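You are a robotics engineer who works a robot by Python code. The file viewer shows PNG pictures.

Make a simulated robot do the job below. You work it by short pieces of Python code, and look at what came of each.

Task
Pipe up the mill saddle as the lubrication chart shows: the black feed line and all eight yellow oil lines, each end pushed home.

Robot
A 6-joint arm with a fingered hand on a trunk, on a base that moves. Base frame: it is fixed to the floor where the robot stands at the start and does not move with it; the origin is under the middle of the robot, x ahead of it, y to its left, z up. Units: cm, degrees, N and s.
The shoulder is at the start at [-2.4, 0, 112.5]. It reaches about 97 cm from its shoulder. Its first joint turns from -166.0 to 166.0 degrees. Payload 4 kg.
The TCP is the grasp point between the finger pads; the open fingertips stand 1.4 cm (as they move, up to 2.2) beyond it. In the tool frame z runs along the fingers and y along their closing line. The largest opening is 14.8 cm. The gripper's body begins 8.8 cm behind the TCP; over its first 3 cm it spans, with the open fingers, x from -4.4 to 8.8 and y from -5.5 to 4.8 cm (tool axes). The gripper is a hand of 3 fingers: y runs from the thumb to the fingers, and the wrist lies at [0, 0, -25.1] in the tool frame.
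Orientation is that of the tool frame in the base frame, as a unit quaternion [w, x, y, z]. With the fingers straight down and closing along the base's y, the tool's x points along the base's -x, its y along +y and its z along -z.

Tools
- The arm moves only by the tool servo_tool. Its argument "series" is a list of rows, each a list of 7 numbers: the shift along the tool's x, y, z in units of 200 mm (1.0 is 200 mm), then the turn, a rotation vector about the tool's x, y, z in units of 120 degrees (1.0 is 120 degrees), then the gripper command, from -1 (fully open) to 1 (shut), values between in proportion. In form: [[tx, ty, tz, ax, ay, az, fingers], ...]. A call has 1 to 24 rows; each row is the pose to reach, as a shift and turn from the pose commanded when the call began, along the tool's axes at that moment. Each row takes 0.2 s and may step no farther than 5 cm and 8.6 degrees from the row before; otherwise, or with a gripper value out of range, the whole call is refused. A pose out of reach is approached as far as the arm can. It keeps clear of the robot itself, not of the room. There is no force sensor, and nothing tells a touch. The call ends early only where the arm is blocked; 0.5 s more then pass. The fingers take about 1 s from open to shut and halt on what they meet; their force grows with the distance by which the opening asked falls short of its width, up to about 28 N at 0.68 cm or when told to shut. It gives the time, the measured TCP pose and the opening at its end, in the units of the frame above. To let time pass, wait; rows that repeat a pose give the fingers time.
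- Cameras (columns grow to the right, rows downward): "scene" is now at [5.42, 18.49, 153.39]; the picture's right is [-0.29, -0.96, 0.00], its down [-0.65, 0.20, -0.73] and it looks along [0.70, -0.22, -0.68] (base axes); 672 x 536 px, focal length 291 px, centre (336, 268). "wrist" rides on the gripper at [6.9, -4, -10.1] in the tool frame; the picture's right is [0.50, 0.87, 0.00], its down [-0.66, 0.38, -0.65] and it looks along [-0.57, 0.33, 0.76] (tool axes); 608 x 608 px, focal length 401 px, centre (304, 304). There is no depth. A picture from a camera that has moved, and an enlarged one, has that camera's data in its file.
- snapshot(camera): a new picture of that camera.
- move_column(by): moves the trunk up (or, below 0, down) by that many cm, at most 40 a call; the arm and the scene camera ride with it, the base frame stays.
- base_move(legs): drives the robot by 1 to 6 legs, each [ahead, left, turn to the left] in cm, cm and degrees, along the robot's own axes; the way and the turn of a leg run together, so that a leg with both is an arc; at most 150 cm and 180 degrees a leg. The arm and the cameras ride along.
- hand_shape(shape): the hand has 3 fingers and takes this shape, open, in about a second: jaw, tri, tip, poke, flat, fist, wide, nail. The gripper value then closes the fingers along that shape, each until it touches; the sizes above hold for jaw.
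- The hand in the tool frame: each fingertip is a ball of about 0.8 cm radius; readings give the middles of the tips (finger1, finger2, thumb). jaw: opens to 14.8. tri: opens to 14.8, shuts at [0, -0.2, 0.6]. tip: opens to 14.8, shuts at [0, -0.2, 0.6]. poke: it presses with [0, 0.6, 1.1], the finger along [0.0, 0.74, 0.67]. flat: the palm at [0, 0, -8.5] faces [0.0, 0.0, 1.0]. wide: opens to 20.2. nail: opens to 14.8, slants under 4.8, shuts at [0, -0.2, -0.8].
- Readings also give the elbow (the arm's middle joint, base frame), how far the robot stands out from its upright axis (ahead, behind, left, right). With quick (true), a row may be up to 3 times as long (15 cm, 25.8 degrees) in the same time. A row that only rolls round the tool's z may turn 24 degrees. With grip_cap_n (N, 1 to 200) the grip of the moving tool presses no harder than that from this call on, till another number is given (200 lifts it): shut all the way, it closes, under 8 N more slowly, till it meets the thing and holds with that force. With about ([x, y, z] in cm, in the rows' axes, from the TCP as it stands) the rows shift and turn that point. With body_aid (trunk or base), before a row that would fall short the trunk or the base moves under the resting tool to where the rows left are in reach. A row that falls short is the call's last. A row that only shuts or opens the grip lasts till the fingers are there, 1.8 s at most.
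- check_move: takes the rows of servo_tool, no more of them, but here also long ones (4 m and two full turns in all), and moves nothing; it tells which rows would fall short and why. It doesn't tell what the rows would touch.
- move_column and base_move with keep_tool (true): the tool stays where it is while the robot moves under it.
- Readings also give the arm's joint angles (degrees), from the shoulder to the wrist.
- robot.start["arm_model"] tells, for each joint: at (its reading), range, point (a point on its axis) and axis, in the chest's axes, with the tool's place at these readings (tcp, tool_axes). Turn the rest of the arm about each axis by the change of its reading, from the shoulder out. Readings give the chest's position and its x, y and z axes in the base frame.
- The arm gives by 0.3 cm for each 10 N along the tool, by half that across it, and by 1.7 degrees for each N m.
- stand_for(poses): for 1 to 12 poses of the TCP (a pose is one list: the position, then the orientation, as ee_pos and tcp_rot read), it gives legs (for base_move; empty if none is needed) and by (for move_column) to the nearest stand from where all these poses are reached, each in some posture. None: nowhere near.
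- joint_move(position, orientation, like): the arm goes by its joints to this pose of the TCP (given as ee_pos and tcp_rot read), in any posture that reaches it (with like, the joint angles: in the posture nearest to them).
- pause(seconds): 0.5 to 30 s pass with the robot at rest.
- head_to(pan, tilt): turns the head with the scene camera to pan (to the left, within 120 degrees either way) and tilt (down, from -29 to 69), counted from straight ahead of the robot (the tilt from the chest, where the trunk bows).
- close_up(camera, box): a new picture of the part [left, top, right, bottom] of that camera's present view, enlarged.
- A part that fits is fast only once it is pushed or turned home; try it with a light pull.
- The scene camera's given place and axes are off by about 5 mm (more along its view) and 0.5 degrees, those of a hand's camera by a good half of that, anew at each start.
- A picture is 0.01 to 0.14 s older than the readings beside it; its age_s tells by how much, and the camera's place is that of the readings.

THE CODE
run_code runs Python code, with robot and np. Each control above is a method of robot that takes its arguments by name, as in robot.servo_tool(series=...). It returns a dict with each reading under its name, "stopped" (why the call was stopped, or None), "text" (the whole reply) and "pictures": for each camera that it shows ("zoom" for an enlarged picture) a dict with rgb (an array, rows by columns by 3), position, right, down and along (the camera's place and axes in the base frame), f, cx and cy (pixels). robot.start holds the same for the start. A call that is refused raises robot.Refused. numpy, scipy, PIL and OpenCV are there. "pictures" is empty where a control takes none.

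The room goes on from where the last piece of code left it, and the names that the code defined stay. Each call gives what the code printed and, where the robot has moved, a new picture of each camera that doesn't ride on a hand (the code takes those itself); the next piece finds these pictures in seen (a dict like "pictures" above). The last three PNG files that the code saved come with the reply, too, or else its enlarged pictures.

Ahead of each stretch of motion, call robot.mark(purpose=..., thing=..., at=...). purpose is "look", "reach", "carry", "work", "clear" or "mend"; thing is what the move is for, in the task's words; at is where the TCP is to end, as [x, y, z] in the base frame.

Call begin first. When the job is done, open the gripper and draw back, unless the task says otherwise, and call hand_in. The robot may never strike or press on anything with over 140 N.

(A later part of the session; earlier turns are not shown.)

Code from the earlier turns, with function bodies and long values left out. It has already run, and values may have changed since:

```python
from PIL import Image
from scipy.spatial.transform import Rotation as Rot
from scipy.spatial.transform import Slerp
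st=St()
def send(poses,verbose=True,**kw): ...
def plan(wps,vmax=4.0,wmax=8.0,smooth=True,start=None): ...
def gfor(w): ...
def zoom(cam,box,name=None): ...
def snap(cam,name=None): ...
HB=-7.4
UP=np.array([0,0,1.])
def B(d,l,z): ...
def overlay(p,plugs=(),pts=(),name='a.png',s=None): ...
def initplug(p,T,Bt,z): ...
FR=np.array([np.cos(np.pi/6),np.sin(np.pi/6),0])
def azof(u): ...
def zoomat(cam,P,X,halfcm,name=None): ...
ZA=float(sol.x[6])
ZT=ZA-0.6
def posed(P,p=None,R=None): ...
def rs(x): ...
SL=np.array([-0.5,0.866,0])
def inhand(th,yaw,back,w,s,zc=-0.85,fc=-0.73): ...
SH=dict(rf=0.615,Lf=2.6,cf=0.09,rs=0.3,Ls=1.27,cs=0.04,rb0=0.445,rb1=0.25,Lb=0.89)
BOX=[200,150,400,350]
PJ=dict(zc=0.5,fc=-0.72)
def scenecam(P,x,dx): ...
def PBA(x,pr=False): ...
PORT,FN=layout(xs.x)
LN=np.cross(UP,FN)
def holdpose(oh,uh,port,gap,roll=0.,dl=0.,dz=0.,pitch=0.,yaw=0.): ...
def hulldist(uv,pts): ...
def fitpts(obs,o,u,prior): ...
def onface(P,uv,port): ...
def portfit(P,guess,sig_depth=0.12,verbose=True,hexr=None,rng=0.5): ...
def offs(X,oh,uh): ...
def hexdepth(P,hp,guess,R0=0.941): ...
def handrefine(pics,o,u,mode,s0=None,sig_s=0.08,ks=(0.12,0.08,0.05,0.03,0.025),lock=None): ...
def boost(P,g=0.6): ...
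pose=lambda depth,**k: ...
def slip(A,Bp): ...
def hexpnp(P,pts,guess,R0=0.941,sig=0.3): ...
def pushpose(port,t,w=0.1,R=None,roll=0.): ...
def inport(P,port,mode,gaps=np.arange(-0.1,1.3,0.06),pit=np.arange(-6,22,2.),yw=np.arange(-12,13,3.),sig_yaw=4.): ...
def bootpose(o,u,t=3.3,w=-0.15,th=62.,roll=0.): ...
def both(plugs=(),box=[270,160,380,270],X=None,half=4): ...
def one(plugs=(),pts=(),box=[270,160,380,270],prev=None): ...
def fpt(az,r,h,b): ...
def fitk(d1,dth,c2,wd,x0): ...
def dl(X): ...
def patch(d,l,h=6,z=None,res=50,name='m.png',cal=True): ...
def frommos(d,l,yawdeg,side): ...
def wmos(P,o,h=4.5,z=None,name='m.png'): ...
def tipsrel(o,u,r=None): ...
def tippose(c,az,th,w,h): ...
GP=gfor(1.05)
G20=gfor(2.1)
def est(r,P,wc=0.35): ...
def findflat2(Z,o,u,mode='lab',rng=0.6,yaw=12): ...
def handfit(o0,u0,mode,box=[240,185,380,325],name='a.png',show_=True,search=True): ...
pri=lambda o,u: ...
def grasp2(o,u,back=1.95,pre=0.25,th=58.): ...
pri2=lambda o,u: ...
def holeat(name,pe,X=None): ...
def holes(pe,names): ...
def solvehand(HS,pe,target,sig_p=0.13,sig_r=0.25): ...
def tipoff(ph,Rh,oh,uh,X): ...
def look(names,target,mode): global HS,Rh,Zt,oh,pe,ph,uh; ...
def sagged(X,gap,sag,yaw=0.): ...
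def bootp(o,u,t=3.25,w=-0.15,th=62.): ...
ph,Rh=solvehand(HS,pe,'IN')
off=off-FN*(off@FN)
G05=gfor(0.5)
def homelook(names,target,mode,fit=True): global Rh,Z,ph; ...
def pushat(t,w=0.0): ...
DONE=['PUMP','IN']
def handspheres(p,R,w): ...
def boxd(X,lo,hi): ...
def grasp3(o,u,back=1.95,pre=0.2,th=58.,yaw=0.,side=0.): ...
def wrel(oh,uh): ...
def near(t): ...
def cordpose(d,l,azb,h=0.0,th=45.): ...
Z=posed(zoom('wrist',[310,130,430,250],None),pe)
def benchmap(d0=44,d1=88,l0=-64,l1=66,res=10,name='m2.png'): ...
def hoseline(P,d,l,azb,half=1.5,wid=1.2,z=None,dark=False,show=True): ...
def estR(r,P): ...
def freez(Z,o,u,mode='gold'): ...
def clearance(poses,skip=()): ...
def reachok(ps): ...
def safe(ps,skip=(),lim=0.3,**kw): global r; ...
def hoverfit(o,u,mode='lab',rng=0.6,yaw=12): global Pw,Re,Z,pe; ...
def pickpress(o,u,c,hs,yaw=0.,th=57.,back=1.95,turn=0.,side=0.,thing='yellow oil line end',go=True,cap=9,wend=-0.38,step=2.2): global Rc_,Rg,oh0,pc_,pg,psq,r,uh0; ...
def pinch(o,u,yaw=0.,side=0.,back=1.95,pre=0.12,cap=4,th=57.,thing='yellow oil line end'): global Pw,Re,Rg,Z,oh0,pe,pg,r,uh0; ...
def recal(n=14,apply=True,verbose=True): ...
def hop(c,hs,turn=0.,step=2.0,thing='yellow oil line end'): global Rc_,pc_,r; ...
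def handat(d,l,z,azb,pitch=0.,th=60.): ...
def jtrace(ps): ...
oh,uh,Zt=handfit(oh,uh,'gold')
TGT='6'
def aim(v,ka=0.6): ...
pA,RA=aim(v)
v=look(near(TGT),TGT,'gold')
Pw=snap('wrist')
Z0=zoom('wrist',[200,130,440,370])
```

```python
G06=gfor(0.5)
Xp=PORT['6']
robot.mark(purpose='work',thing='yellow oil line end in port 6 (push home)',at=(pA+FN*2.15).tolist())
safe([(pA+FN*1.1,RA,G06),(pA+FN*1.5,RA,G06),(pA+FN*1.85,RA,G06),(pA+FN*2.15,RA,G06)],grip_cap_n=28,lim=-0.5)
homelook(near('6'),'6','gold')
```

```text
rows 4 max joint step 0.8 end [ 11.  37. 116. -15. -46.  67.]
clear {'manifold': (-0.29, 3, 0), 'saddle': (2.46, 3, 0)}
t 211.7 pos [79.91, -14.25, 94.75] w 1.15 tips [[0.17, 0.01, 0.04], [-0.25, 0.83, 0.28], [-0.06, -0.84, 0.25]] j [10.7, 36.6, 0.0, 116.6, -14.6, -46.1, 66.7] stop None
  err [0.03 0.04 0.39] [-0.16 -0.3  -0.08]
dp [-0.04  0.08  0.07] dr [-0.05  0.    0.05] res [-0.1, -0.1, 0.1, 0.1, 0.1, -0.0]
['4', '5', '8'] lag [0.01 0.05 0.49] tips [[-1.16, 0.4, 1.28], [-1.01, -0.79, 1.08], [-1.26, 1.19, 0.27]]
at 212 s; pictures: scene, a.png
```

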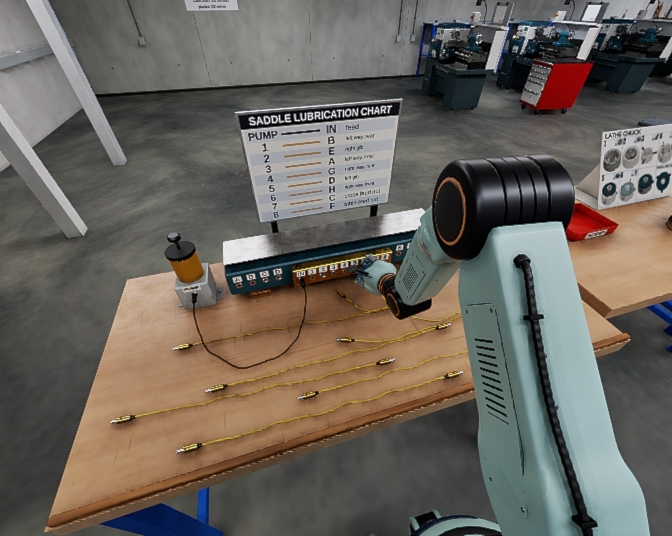

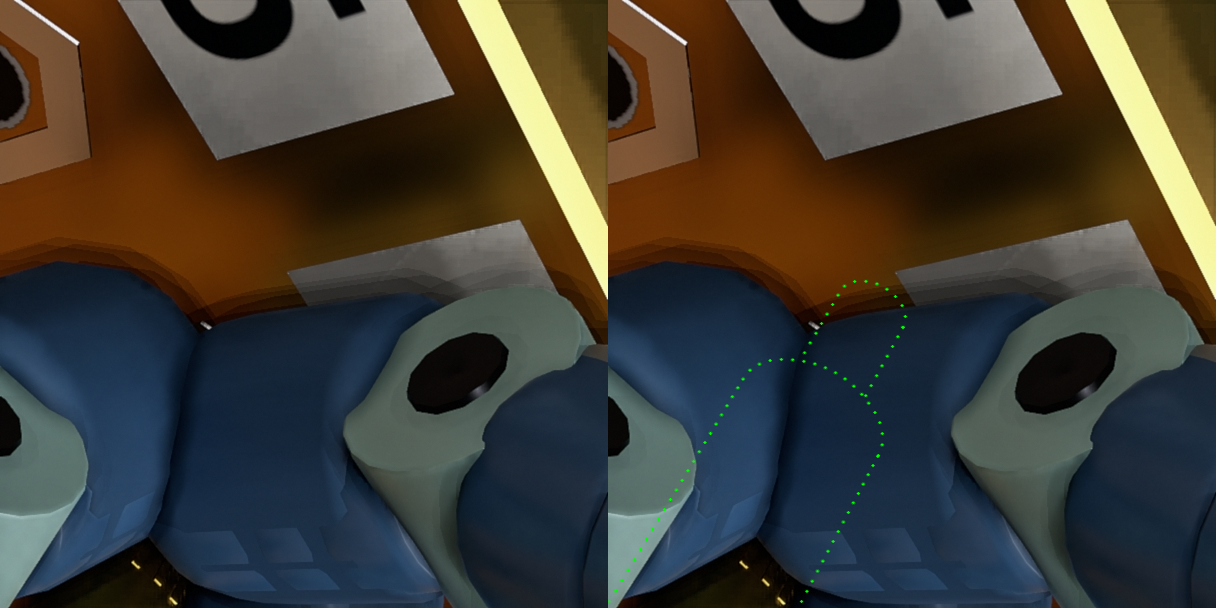

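```python
Pw=snap('wrist');Z0=zoom('wrist',[230,200,380,350]);
Image.fromarray(np.hstack([np.asarray(Pw['rgb']).astype(np.uint8),np.asarray(Z0['rgb']).astype(np.uint8)])).save('a.png')
Ps=snap('scene');zoomat('scene',Ps,PORT['6']-FN*2,7,'b.png')
```

```text
at 212 s; pictures: a.png, b.png
```

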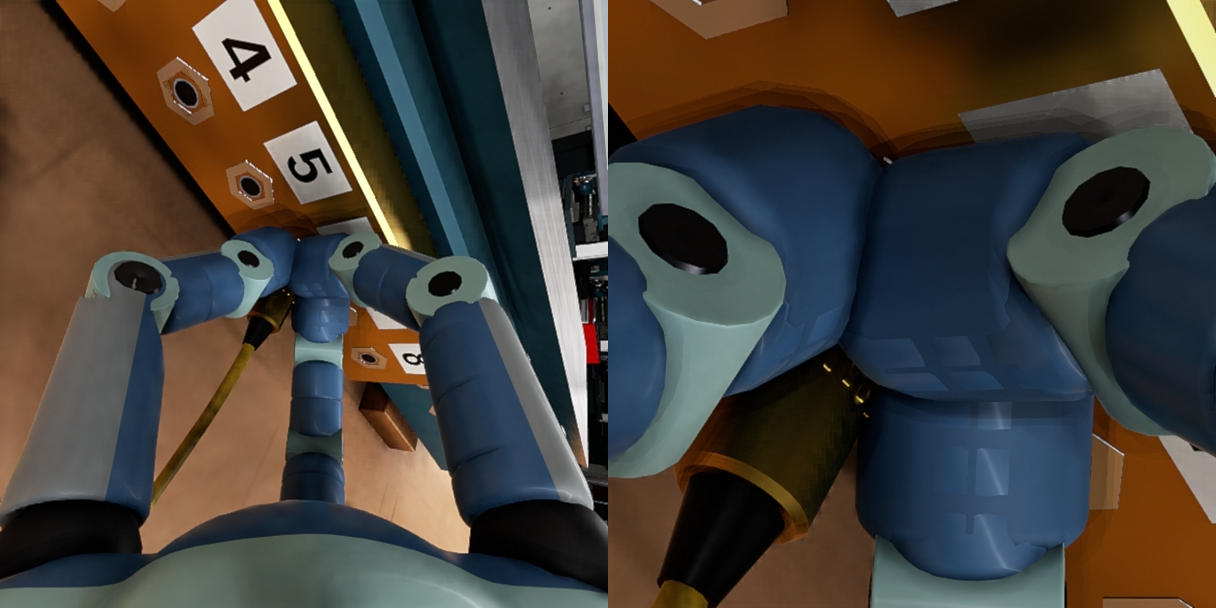

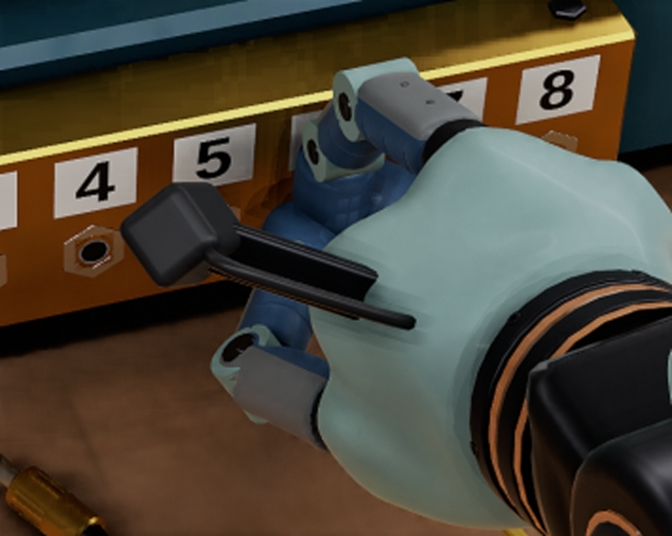

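```python
oi,ui=sagged(Xp,0.5,4);off=np.array([0,0.03,0.0])
pb,Rb=bootp(oi,ui)
robot.mark(purpose='mend',thing='yellow oil line end in port 6 (grip its boot)',at=pb.tolist())
p1=pA+FN*2.1+UP*0.55
safe([(p1,RA,gfor(0.8)),(p1-FN*0.5+UP*0.2,RA,gfor(1.5)),(p1-FN*1.1+UP*0.1,RA,G20),(pb+UP*0.5+FN*0.2,Rb,G20),(pb,Rb,G20)],grip_cap_n=200,lim=-0.5)
homelook(near('6'),'6','gold')
oi,ui=inport(Z,Xp,'gold');overlay(Z,[(oi,ui)],name='b.png')
```

```text
rows 5 max joint step 2.2 end [ 11.  35. 121. -14. -45.  66.]
clear {'manifold': (-0.3, 0, 0), 'saddle': (2.44, 0, 0)}
t 213.8 pos [77.53, -14.2, 94.03] w 2.17 tips [[1.55, 0.91, 0.48], [-1.51, 0.95, 0.46], [0.03, -1.84, 0.55]] j [11.1, 34.8, 0.0, 120.5, -14.3, -45.6, 66.4] stop None
  err [ 0.18 -0.08 -0.07] [ 0.02 -0.14 -0.12]
dp [0.03 0.05 0.06] dr [ 0.06 -0.02  0.07] res [-0.1, -0.2, 0.2, 0.3, -0.0, -0.1]
['4', '5', '8'] lag [0.22 0.01 0.04] tips [[-2.42, -0.03, 1.73], [-3.63, -1.59, -0.57], [-3.62, 1.53, -0.77]]
gap 0.60 sag -0.8 yaw -0.1 {'n': 173, 'good': 75, 'rms': 0.006589007931804433} 0.323
at 214 s; pictures: scene, a.png, b.png
```

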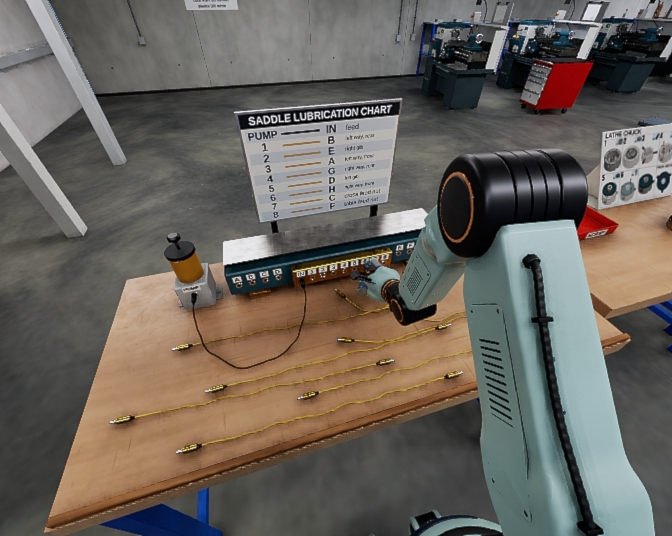

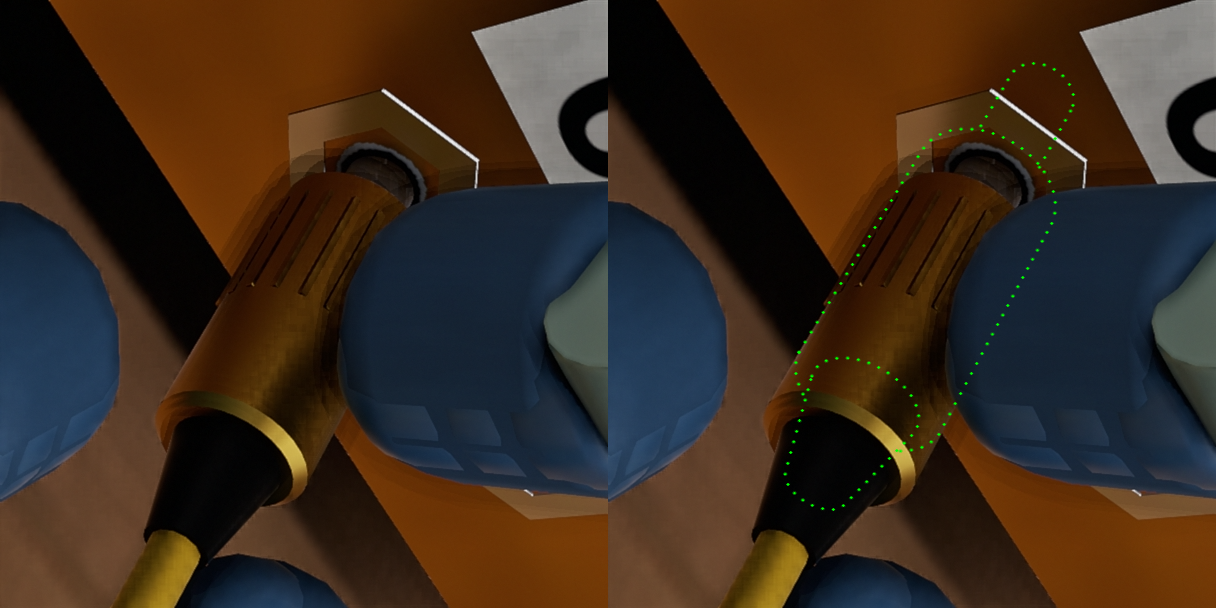

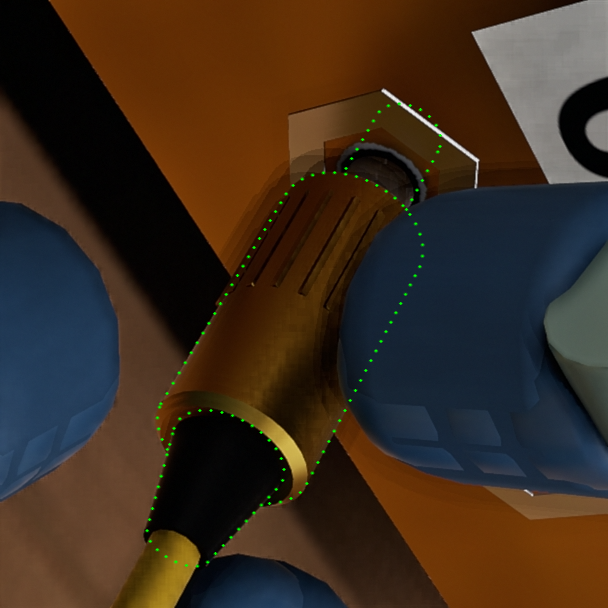

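```python
recal()
print((ph-st.p)@np.c_[FN,LN,UP])
off=np.array([0,0.0,0.0])
pb,Rb=bootp(oi,ui);print((pb-st.p)@np.c_[FN,LN,UP])
robot.mark(purpose='work',thing='yellow oil line end in port 6 (push home)',at=pushat(2.5).tolist())
safe([(pb,Rb,G20),(pb,Rb,G05),(pb,Rb,G05)],grip_cap_n=6,lim=-0.5)
homelook(near('6'),'6','gold')
```

```text
recal n 14 dp [ 0.02 -0.02 -0.01] dr [ 0.01  0.1  -0.05] rms 0.026 tips [[1.61, 0.9, 0.5], [-1.49, 1.01, 0.5], [-0.0, -1.8, 0.61]]
[0.19 0.02 0.05]
[-0.14  0.08  0.34]
rows 3 max joint step 0.8 end [ 11.  34. 121. -14. -45.  66.]
clear {'manifold': (1.95, 0, 0)}
t 215.4 pos [77.34, -14.19, 94.49] w 0.64 tips [[0.65, 0.42, 0.33], [-0.94, 0.55, 0.48], [-0.08, -0.88, 0.49]] j [11.1, 34.2, 0.0, 120.9, -14.4, -45.3, 66.5] stop None
  err [ 0.09 -0.15  0.05] [ 0.02 -0.14 -0.12]
dp [0.01 0.07 0.02] dr [ 0.07 -0.02  0.07] res [-0.1, -0.2, 0.2, 0.3, -0.0, -0.1]
['4', '5', '8'] lag [ 0.13 -0.01  0.07] tips [[-3.22, 0.06, 1.26], [-3.81, -0.82, -0.04], [-3.72, 0.8, 0.06]]
at 215 s; pictures: scene, a.png
```

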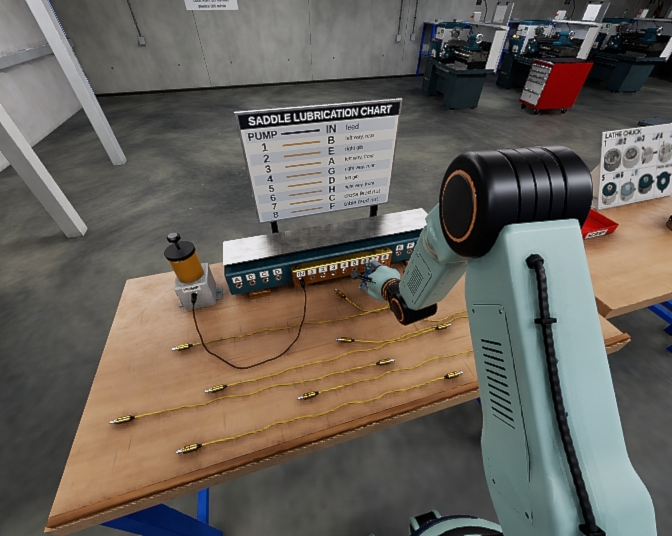

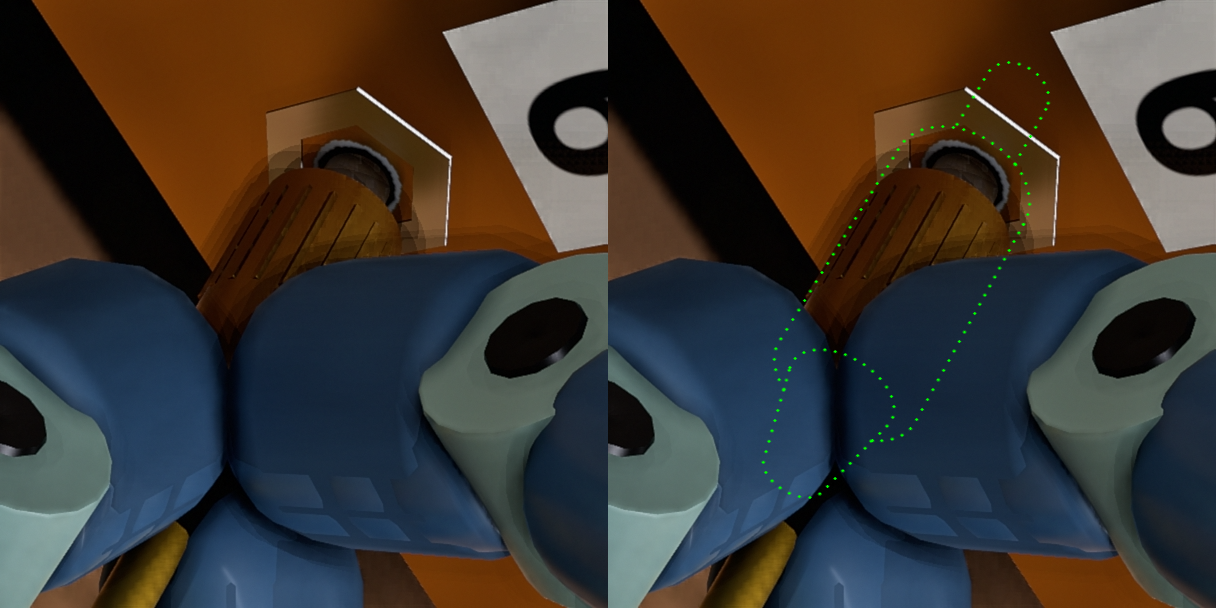

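```python
safe([(pushat(t,w),Rb,G05) for t,w in [(3.55,-0.1),(3.2,-0.07),(2.85,-0.05),(2.58,-0.05)]],lim=-0.5)
homelook(near('6'),'6','gold')
```

```text
rows 4 max joint step 0.7 end [ 11.  35. 119. -14. -44.  67.]
clear {'manifold': (1.05, 3, 0)}
t 216.7 pos [78.0, -14.15, 94.51] w 0.48 tips [[0.76, 0.39, 0.47], [-0.96, 0.47, 0.56], [-0.02, -0.83, 0.55]] j [10.9, 34.5, 0.0, 119.4, -14.5, -43.9, 66.9] stop None
  err [-0.51  0.09  0.05] [0.08 0.19 0.13]
dp [ 0.04  0.11 -0.07] dr [ 0.11 -0.    0.09] res [-0.1, -0.2, 0.2, 0.3, -0.1, -0.1]
['4', '5', '8'] lag [-0.51  0.04  0.09] tips [[-2.44, 0.1, 1.28], [-3.12, -0.9, -0.03], [-3.04, 0.83, 0.08]]
at 217 s; pictures: scene, a.png
```

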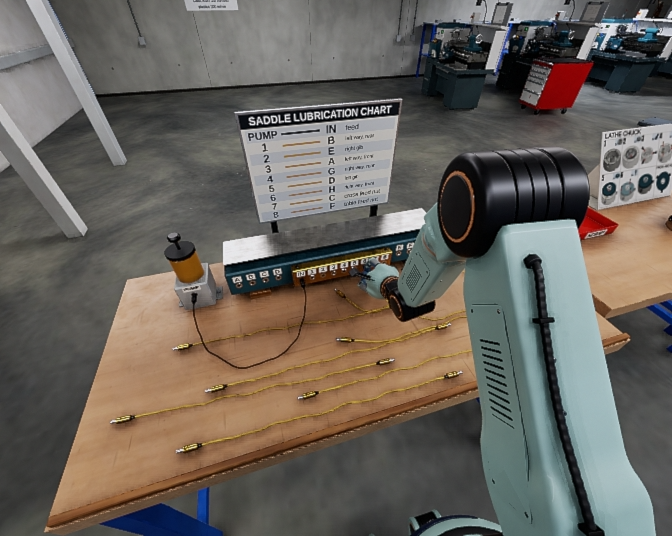

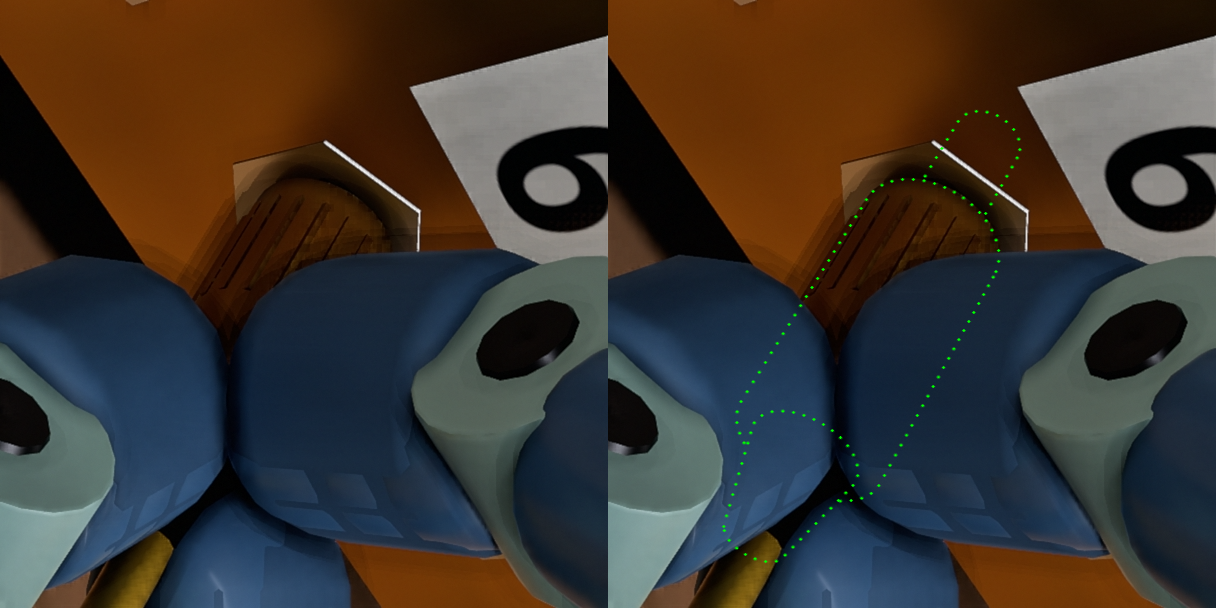

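```python
robot.mark(purpose='work',thing='yellow oil line end in port 6 (light pull)',at=pushat(3.65).tolist())
safe([(pushat(t),Rb,G05) for t in (3.05,3.4,3.65)],lim=-0.5)
homelook(near('6'),'6','gold')
```

```text
rows 3 max joint step 0.7 end [ 11.  34. 120. -14. -45.  66.]
clear {'manifold': (1.52, 0, 0)}
t 217.7 pos [77.52, -14.13, 94.54] w 0.34 tips [[0.9, 0.49, 0.62], [-1.01, 0.59, 0.61], [-0.02, -0.83, 0.55]] j [11.1, 34.1, 0.0, 120.7, -14.4, -45.2, 66.6] stop None
  err [ 0.07 -0.03  0.03] [ 0.08 -0.2   0.05]
dp [-0.    0.1  -0.04] dr [0.07 0.   0.1 ] res [-0.2, -0.2, 0.2, 0.2, -0.1, -0.1]
['4', '5', '8'] lag [0.13 0.06 0.07] tips [[-2.71, 0.1, 1.35], [-3.49, -0.91, -0.05], [-3.41, 0.82, 0.05]]
at 218 s; pictures: scene, a.png
```

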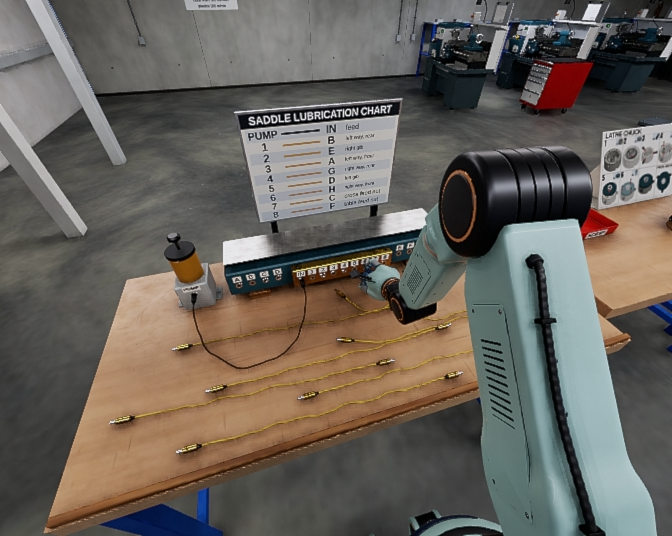

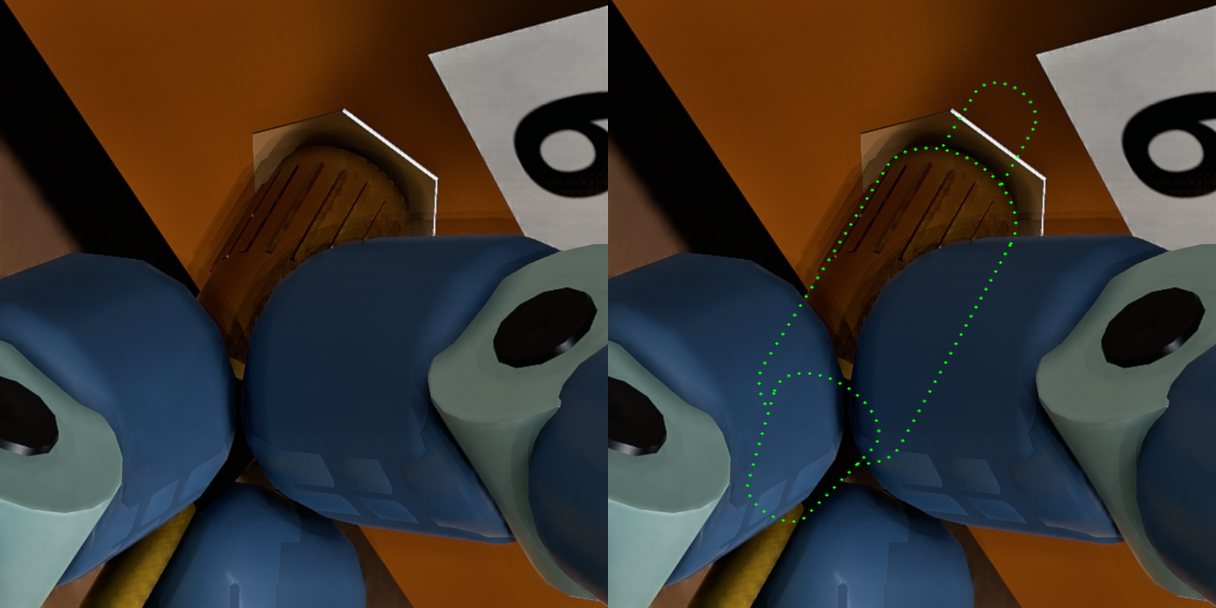

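```python
p0=st.p.copy()
robot.mark(purpose='clear',thing='yellow oil line end in port 6',at=(p0+UP*2.4-FN*1.2).tolist())
rel_=[(p0,Rb,G20),(p0+UP*1.0-FN*0.4,Rb,G20),(p0+UP*2.6-FN*1.4,Rb,G20)]
w1=handat(73,-12,101,-15);w2=handat(66,-30,102,-60);w3=handat(63.5,-43,98,-88)
ps=plan([(w[0],w[1],G20) for w in (w1,w2,w3)],start=rel_[-1])
Q,mx,em=jtrace(rel_+ps);print(Q.round(0),mx,em)
```

```text
[[ 11.  34. 121. -14. -45.  67.]
 [ 11.  34. 121. -14. -45.  66.]
 [ 11.  32. 122. -15. -45.  67.]
 [ 11.  29. 124. -15. -44.  67.]
 [ 12.  27. 126. -13. -43.  67.]
 [ 14.  24. 128.  -8. -40.  66.]
 [ 16.  20. 129.  -4. -37.  64.]
 [ 16.  19. 130.   5. -36.  60.]
 [ 17.  19. 129.  16. -36.  55.]
 [ 18.  19. 128.  26. -36.  50.]
 [ 19.  20. 127.  36. -36.  45.]
 [ 20.  20. 125.  46. -36.  39.]
 [ 21.  22. 121.  56. -37.  34.]
 [ 23.  25. 117.  65. -39.  29.]
 [ 24.  29. 111.  73. -41.  25.]
 [ 26.  33. 105.  82. -43.  20.]
 [ 28.  37. 100.  87. -45.  17.]
 [ 28.  38.  97.  90. -46.  15.]] 10.302522631441814 5.3304472771178083e-14
at 218 s; pictures: none, as the robot has not moved
```

```python
safe(rel_,grip_cap_n=200,lim=-0.5,verbose=False) if False else None
DONE.append('6')
assert reachok(rel_+ps);clearance(rel_[2:]+ps)
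robot.mark(purpose='reach',thing='other end of yellow oil line 6-H',at=w3[0].tolist())
r=send(rel_+ps,grip_cap_n=200)
Pw=snap('wrist','a.png');benchmap()
```

```text
rows 17 max joint step 10.3 end [ 28.  38.  97.  90. -46.  15.]
clear {'plug6': (2.24, 0, 24)}
t 222.2 pos [57.54, -50.61, 98.82] w 2.09 tips [[1.58, 0.91, 0.6], [-1.57, 0.91, 0.66], [0.0, -1.93, 0.56]] j [28.2, 38.4, 0.0, 96.9, 90.0, -45.9, 14.7] stop None
  err [ 0.1   0.12 -0.06] [0.17 0.03 0.16]
at 222 s; pictures: scene, a.png, m2.png
```

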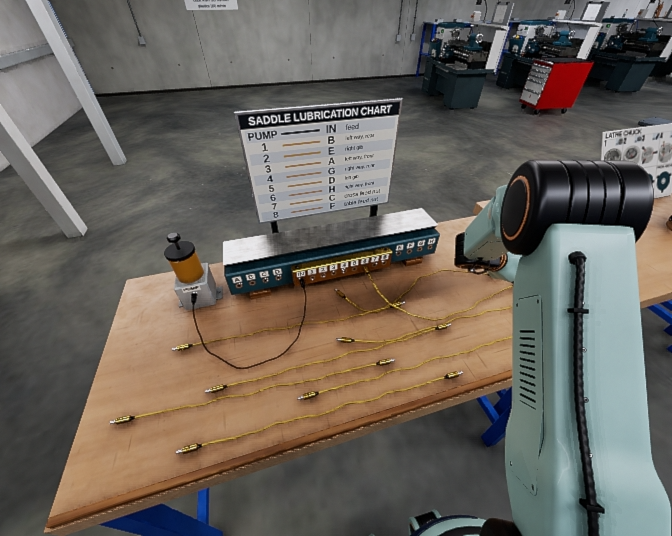

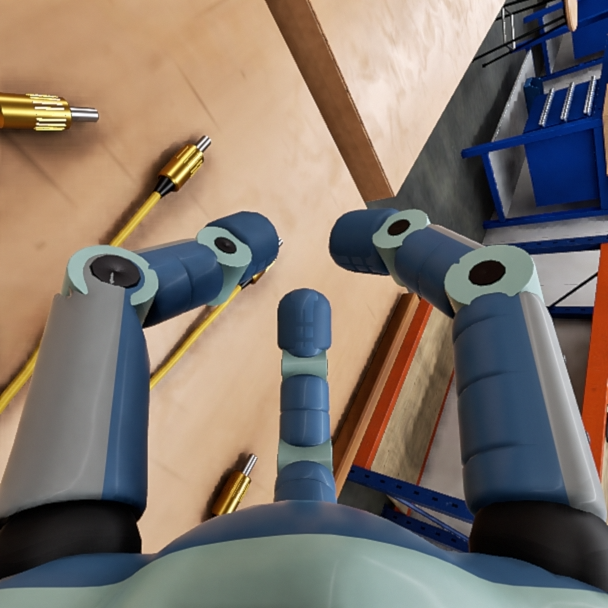

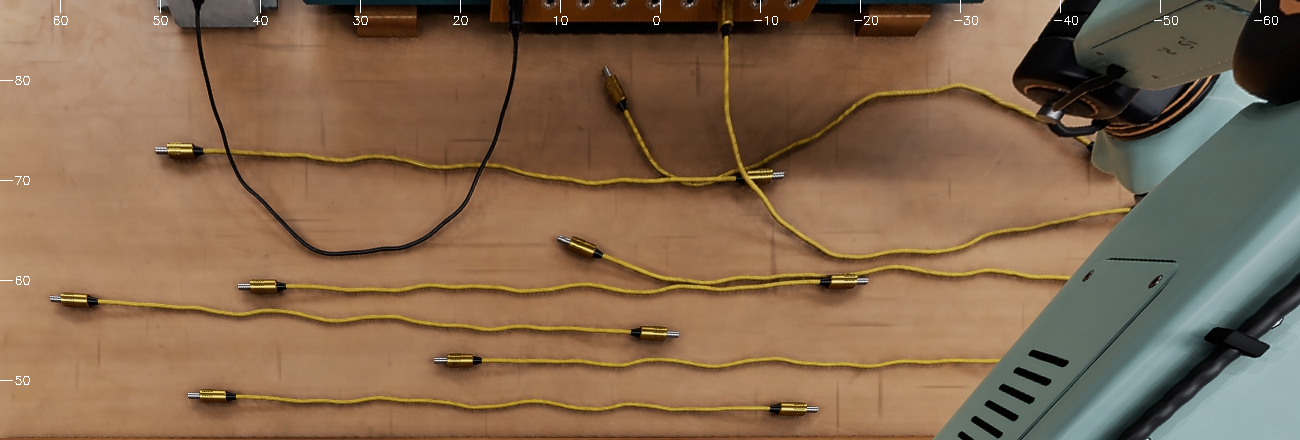

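```python
pe=est(r,Pw);Re=estR(r,Pw)
def fitpx(T,Bt,name=None,half=60):
    P=posed(Pw,pe,Re);o,u=initplug(P,T,Bt,ZA);c=(np.array(T)+Bt)/2;c=np.clip(c,half,608-half)
    Z=posed(zoom('wrist',[c[0]-half,c[1]-half,c[0]+half,c[1]+half]),pe,Re)
    o,u=findflat2(Z,o,u,'lab',0.6,12);print(dl(o).round(2),'az bench',round(azof(u)-HB,1));return o,u,overlay(Z,[(o,u)],name=name)
o7,u7,a=fitpx((208,138),(158,194))
o9,u9,b=fitpx((98,114),(-25,109))
o5,u5,c=fitpx((284,240),(240,287))
Image.fromarray(np.hstack([a,b,c])).save('a.png')
```

```text
len 4.853030170781943
good [108, 93, 52, 50, 50, 45, 39, 34, 28] score 0.392
[ 66.81 -50.07  88.65] az bench -86.0
len 4.591046391647727
good [112, 73, 59, 56, 42, 39, 37, 28, 26] score 0.412
[ 71.41 -45.63  88.64] az bench -120.1
len 5.077581192353671
good [61, 49, 44, 40, 39, 35, 22, 21, 21] score 0.27
[ 59.34 -50.32  88.64] az bench -94.3
at 222 s; pictures: a.png
```

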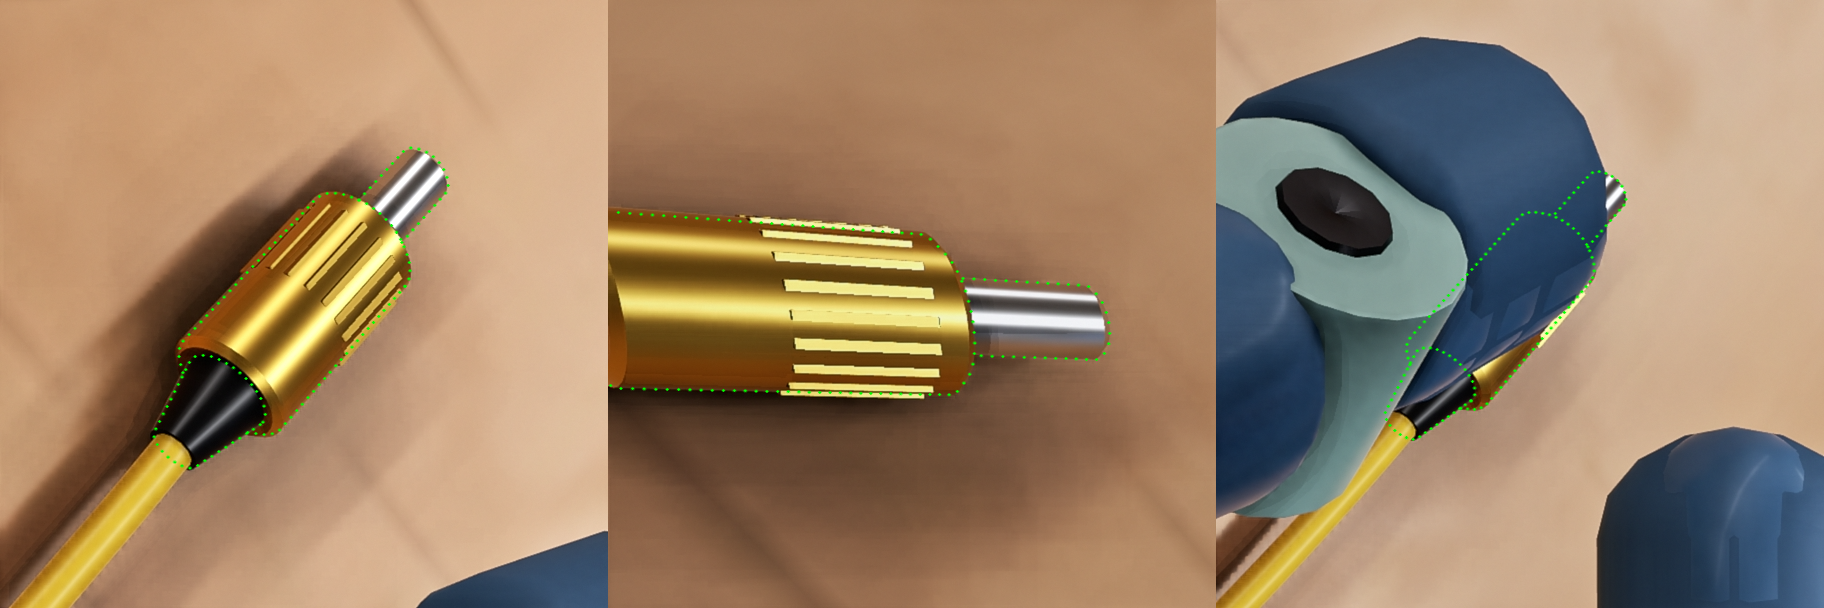

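```python
def capd(X,a,b):
    ab=b-a;t=np.clip((X-a)@ab/(ab@ab),0,1);return np.linalg.norm(X-(a+np.outer(t,ab)),axis=1)
def lying(ps,plugs=(),hoses=()):
    out={}
    for k,(p,R,g) in enumerate(ps):
        X,rad=handspheres(p,R,(1-g)*7.4);ds={}
        for i,(o,u) in enumerate(plugs):
            ds['plug%d'%i]=np.min([capd(X,o-u*0.4,o-u*2.2)-0.65,capd(X,o,o+u*1.1)-0.3,capd(X,o-u*2.6,o-u*6-UP*0.3)-0.3],0)-rad
        for i,H in enumerate(hoses):
            H=[B(d,l,ZT+0.23) for d,l in H];ds['hose%d'%i]=np.min([capd(X,a,b) for a,b in zip(H[:-1],H[1:])],0)-0.23-rad
        for n,dv in ds.items():
            if dv.min()<out.get(n,(9,))[0]: out[n]=(round(float(dv.min()),2),k,int(dv.argmin()))
    print('lying',out);return out
o,u=o7,u7
pg,Rg=grasp3(o,u,back=1.8,th=57,pre=0.12)
lying([(pg,Rg,G20)],[(o9,u9),(o5,u5)])
ps=plan([(pg+UP*4.5-u*0.5,Rg,G20),(pg+UP*1.2,Rg,G20)])
robot.mark(purpose='reach',thing='other end of yellow oil line 6-H',at=pg.tolist())
safe(ps);o,u=hoverfit(o,u)
```

```text
lying {'plug0': (0.45, 0, 30), 'plug1': (1.61, 0, 19)}
rows 5 max joint step 5.1 end [ 32.  52.  83.  89. -40.  12.]
clear {}
t 223.6 pos [59.92, -56.36, 90.79] w 2.09 tips [[1.58, 0.91, 0.6], [-1.57, 0.91, 0.66], [0.0, -1.93, 0.56]] j [31.9, 51.9, 0.0, 82.7, 89.4, -40.4, 12.0] stop None
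  err [ 0.01  0.03 -0.04] [-0.25 -0.16 -0.09]
est-cmd [-0.01  0.    0.06]
good [79, 78, 74, 74, 38, 33, 28, 28, 23] score 0.344
[ 66.97 -49.91  88.64] -93.3 moved [[-0.15  0.17 -0.  ]]
free z [ 66.93 -49.87  88.6 ] pitch -1.9 93
at 224 s; pictures: scene, a.png
```

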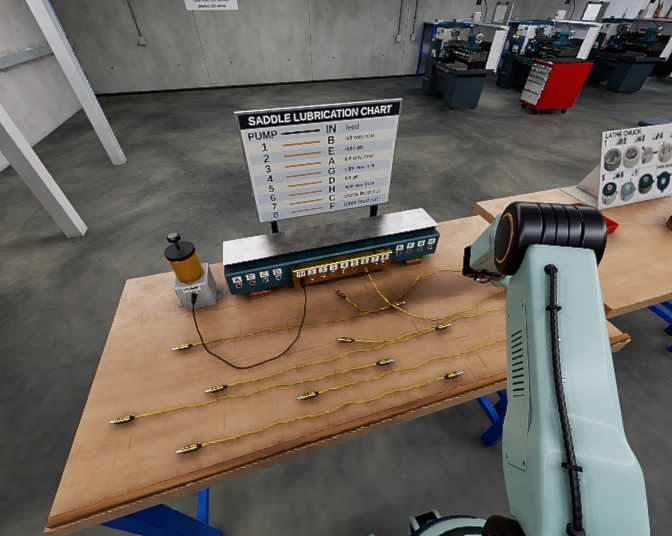

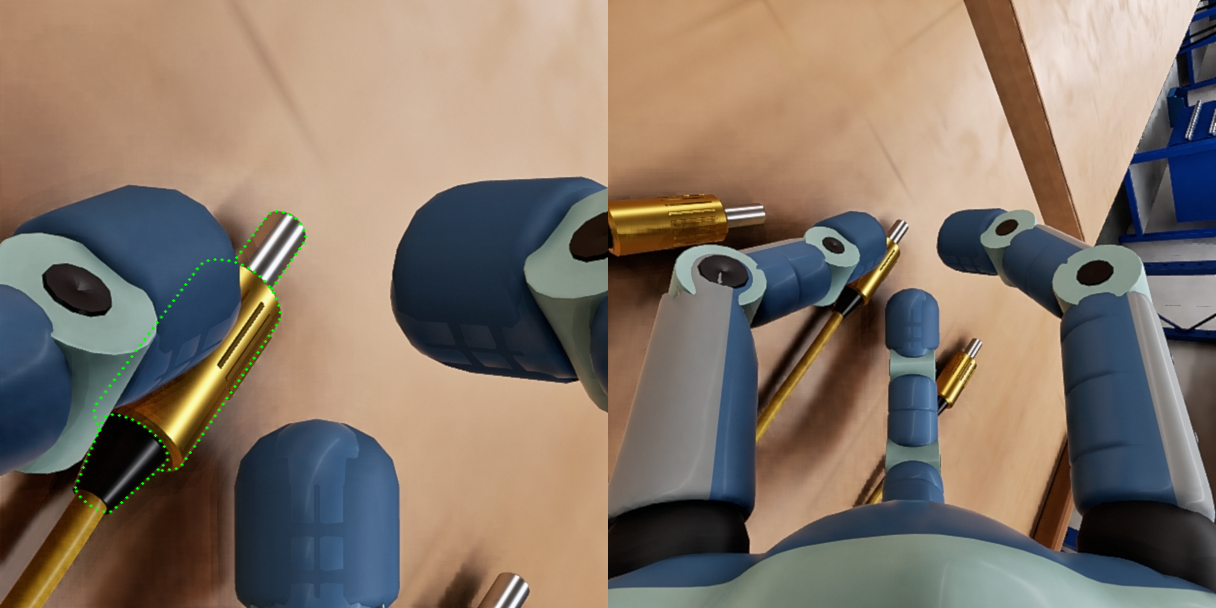

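```python
u[2]=0;u/=np.linalg.norm(u);o[2]=ZA
o5,u5,c=fitpx((367,341),(322,417),name='b.png',half=55)
pinch(o,u,back=1.8,thing='other end of yellow oil line 6-H')
```

```text
len 4.598593881731853
good [93, 83, 67, 54, 52, 51, 41, 39, 32] score 0.339
[ 59.58 -50.13  88.65] az bench -94.5
rows 5 max joint step 1.3 end [ 31.  54.  81.  90. -41.  12.]
clear {}
t 225.3 pos [60.12, -56.13, 89.77] w 1.27 tips [[0.77, 0.51, 0.28], [-1.13, 0.79, 0.56], [-0.01, -1.35, 0.45]] j [31.4, 53.6, 0.0, 81.3, 90.1, -41.2, 12.5] stop None
  err [0.01 0.08 0.18] [-0.22 -0.3   0.17]
lag [0.09 0.01 0.19] tips [[-1.09, 0.05, 1.74], [-1.7, -1.1, 0.34], [-1.78, 1.2, 0.24]] half 1.15 R1 0.95 swivel 0.11
at 225 s; pictures: scene, b.png, a.png
```

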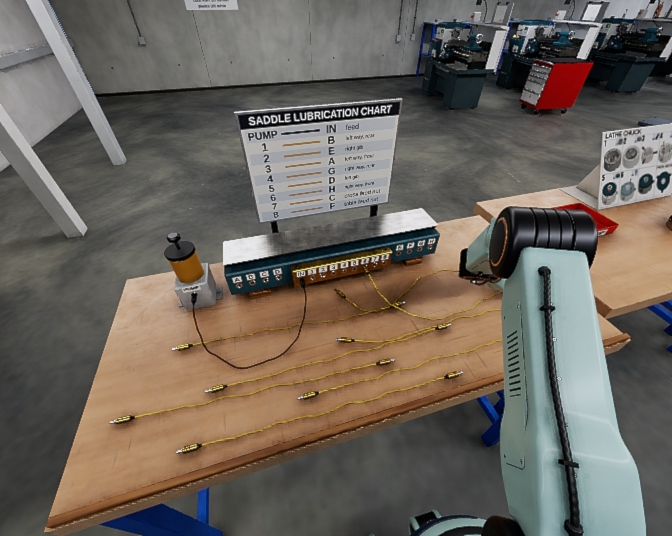

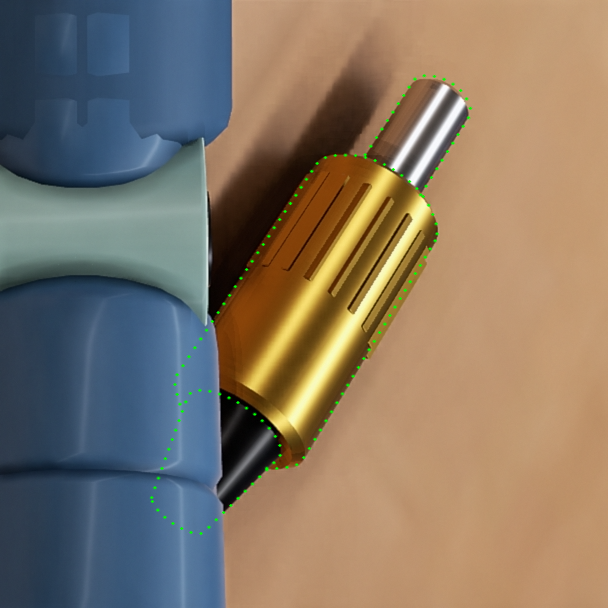

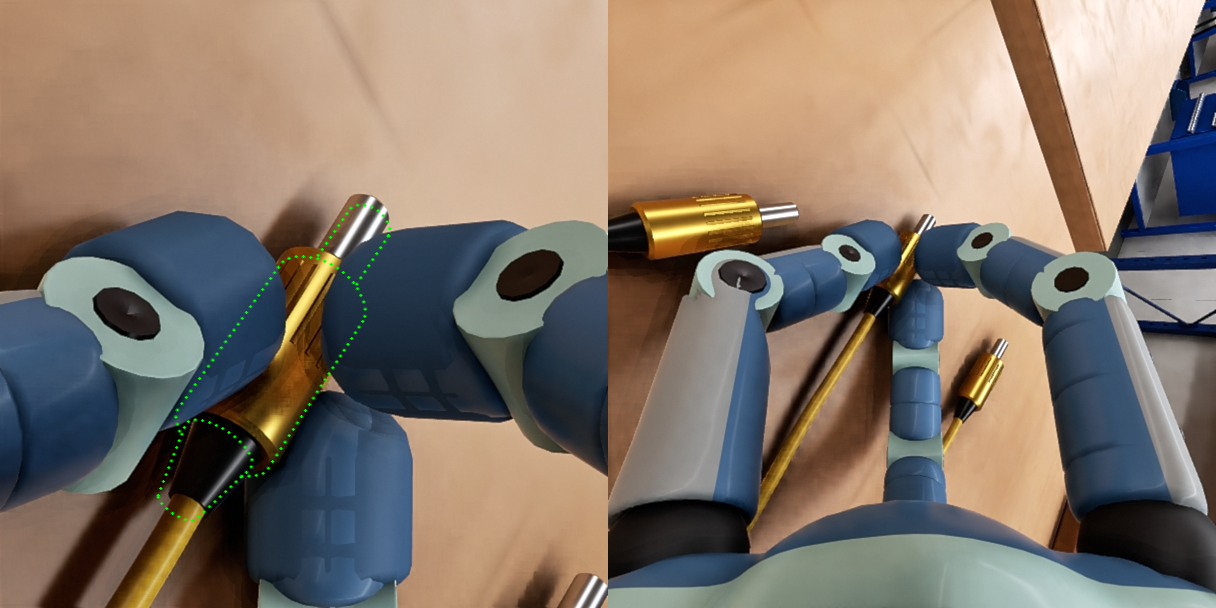

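```python
def hop2(c,hs,turn=0.,skim=0.,step=2.0,press=(0.4,0.75,0.95),thing='yellow oil line end',dp=np.zeros(3),run=True):
    global r,pc_,Rc_
    p0,R0=st.p.copy(),st.R;Rc_=Rot.from_euler('z',turn,degrees=True)*R0;loc=-0.72*FR+[0,0,0.52]
    pc_=np.array([c[0],c[1],ZT+hs+0.6+0.2+0.3])-Rc_.apply(loc)-dp
    a0=p0+R0.apply(loc);a1=pc_+Rc_.apply(loc);D=a1-a0;D[2]=0;L=np.linalg.norm(D);lift=a1[2]-a0[2];sl=Slerp([0,1],Rot.concatenate([R0,Rc_]))
    rows=[];f0=skim/L
    if skim>0:
        n=int(np.ceil(skim/step));rows+=[(f0*(k+1)/n*(0.8 if k<n-1 else 1),0.25) for k in range(n)];rows+=[(f0+0.3/L,0.75)]
    else: rows+=[(0,0.55)]
    if hs>0.8: rows+=[(rows[-1][0]+(0.4/L if skim>0 else 0),1.3)]
    f1=rows[-1][0];n=max(2,int(np.ceil(max(L*(1-f1)/step,abs(turn)*(1-f1)/6))))
    rows+=[(f1+(1-f1)*f,lift) for f in np.sin(np.linspace(0,1,n+1)[1:]*np.pi/2)**1.6]
    rows+=[(1,lift-h) for h in press]
    ps=[(a0+D*f+UP*h-sl(f).apply(loc),sl(f),GP) for f,h in rows];print(np.round([(f*L,h) for f,h in rows],2).tolist())
    if not run: return ps
    robot.mark(purpose='carry',thing=thing+' (seat it deeper in the fingers)',at=ps[-1][0].tolist());safe(ps)
def seated(mode='gold'):
    global oh,uh,Zt,Pw,pe
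    Pw=snap('wrist');pe=est(r,Pw,0.0);print('lag',(pe-st.p).round(2))
    o1,u1=inhand(60,0,1.9,-0.2,0,**PJ);oh,uh,Zt=handfit(o1,u1,mode,name=None);a=wrel(oh,uh)
    Image.fromarray(np.hstack([overlay(Zt,[(oh,uh)],name=None),np.asarray(Pw['rgb']).astype(np.uint8)])).save('a.png')
ps=hop2(o5-u5*1.3,1.2,turn=7,skim=3.0,run=False);lying(ps,[(o5,u5),(o9,u9)]);lying(ps[:6],[(o5,u5)])
```

```text
[[1.2, 0.25], [3.0, 0.25], [3.3, 0.75], [3.7, 1.3], [5.72, 1.64], [7.21, 1.64], [7.21, 1.24], [7.21, 0.89], [7.21, 0.69]]
lying {'plug0': (-0.14, 8, 12), 'plug1': (1.65, 0, 30)}
lying {'plug0': (0.14, 1, 18)}
at 225 s; pictures: none, as the robot has not moved
```

```python
hop2(o5-u5*1.3,1.2,turn=7,skim=2.5,thing='other end of yellow oil line 6-H');seated()
```

```text
[[1.0, 0.25], [2.5, 0.25], [2.8, 0.75], [3.2, 1.3], [4.52, 1.64], [6.39, 1.64], [7.21, 1.64], [7.21, 1.24], [7.21, 0.89], [7.21, 0.69]]
rows 10 max joint step 7.6 end [ 38.  46. 100.  63. -36.  33.]
clear {}
t 227.6 pos [52.81, -56.0, 90.38] w 1.35 tips [[1.01, 0.48, 0.4], [-1.13, 0.79, 0.56], [-0.01, -1.35, 0.45]] j [37.9, 46.0, 0.0, 99.6, 64.0, -35.8, 32.4] stop None
  err [-0.08  0.07  0.1 ] [ 0.19 -0.26 -0.24]
lag [-0.01  0.02  0.12]
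s0 0.05 th,yaw,back,w,s [61.84 -1.72  1.97 -0.41  0.06] {'good': 95, 'spigot': 30, 'of': 103} [95, 95, 94, 74, 67, 27]
tips rel plug [[-1.2, 0.12, 1.26], [-1.85, -1.15, -0.38], [-1.88, 1.16, -0.43]]
at 228 s; pictures: scene, a.png
```

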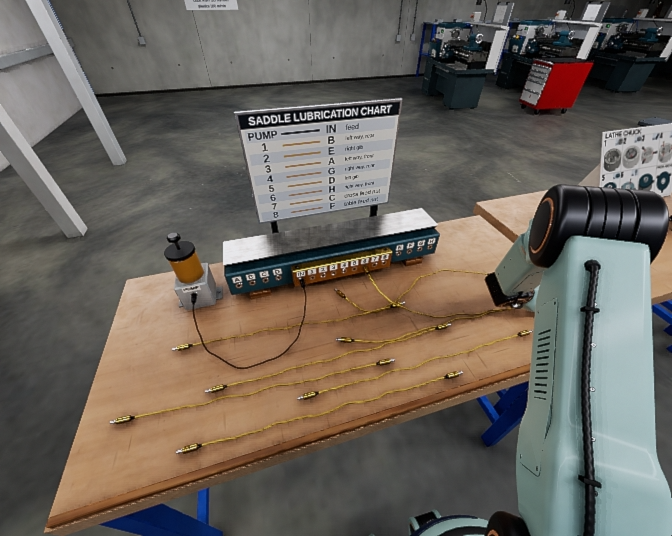

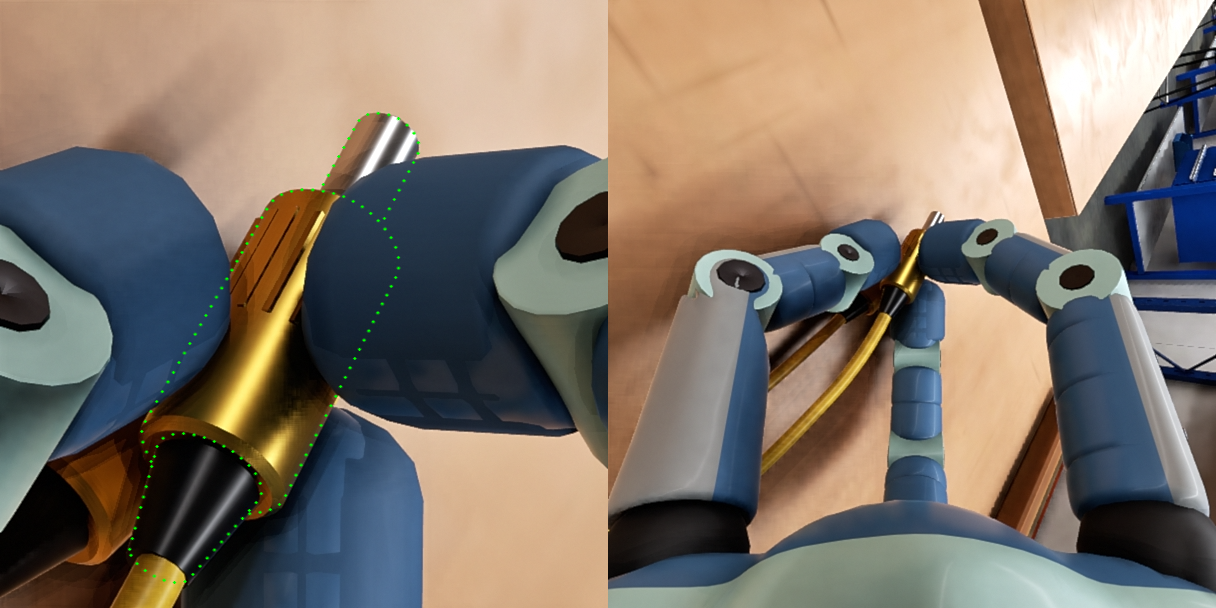

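```python
TGT='H'
pS,RS=holdpose(oh,uh,PORT[TGT],gap=SH['Ls']+1.0)
wps=[(st.p+UP*2.5,st.R,GP),handat(63,-44,95,-58),handat(71,-34.5,95.5,-24),(pS-FN*4+UP*0.3,RS,GP),(pS,RS,GP)]
ps=plan(wps,vmax=3.5,wmax=7);Q,mx,em=jtrace(ps);print(Q.round(0)[::2],mx)
robot.mark(purpose='carry',thing='yellow oil line 6-H, end to port H',at=pS.tolist())
safe(ps,grip_cap_n=5)
v=look(near(TGT),TGT,'gold')
```

```text
[[ 38.  46. 100.  64. -36.  32.]
 [ 38.  41. 104.  56. -34.  35.]
 [ 39.  37. 111.  32. -34.  49.]
 [ 39.  35. 114.  10. -35.  61.]
 [ 40.  35. 114. -11. -36.  71.]
 [ 40.  36. 112. -30. -38.  80.]
 [ 39.  40. 107. -46. -43.  86.]
 [ 36.  44.  99. -52. -41.  91.]] 12.344980579245394
rows 15 max joint step 12.3 end [ 35.  45.  97. -53. -40.  92.]
clear {'saddle': (2.43, 14, 0)}
t 231.1 pos [76.58, -37.76, 94.37] w 1.3 tips [[1.01, 0.39, 0.34], [-1.18, 0.77, 0.59], [-0.01, -1.35, 0.45]] j [35.4, 44.6, 0.0, 96.9, -52.5, -40.6, 91.9] stop None
  err [-0.19  0.    0.06] [-0.18 -0.1  -0.04]
[]
dp [0. 0. 0.] dr [0. 0. 0.] res []
s0 0.11 th,yaw,back,w,s [69.24 -0.11  1.89 -0.39  0.08] {'good': 65, 'spigot': 1, 'of': 75} [65, 64, 62, 62, 62, 61]
tip: depth -1.11 left -0.15 up -0.35 yaw -1.6 pitch -7.4
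at 231 s; pictures: scene, a.png
```

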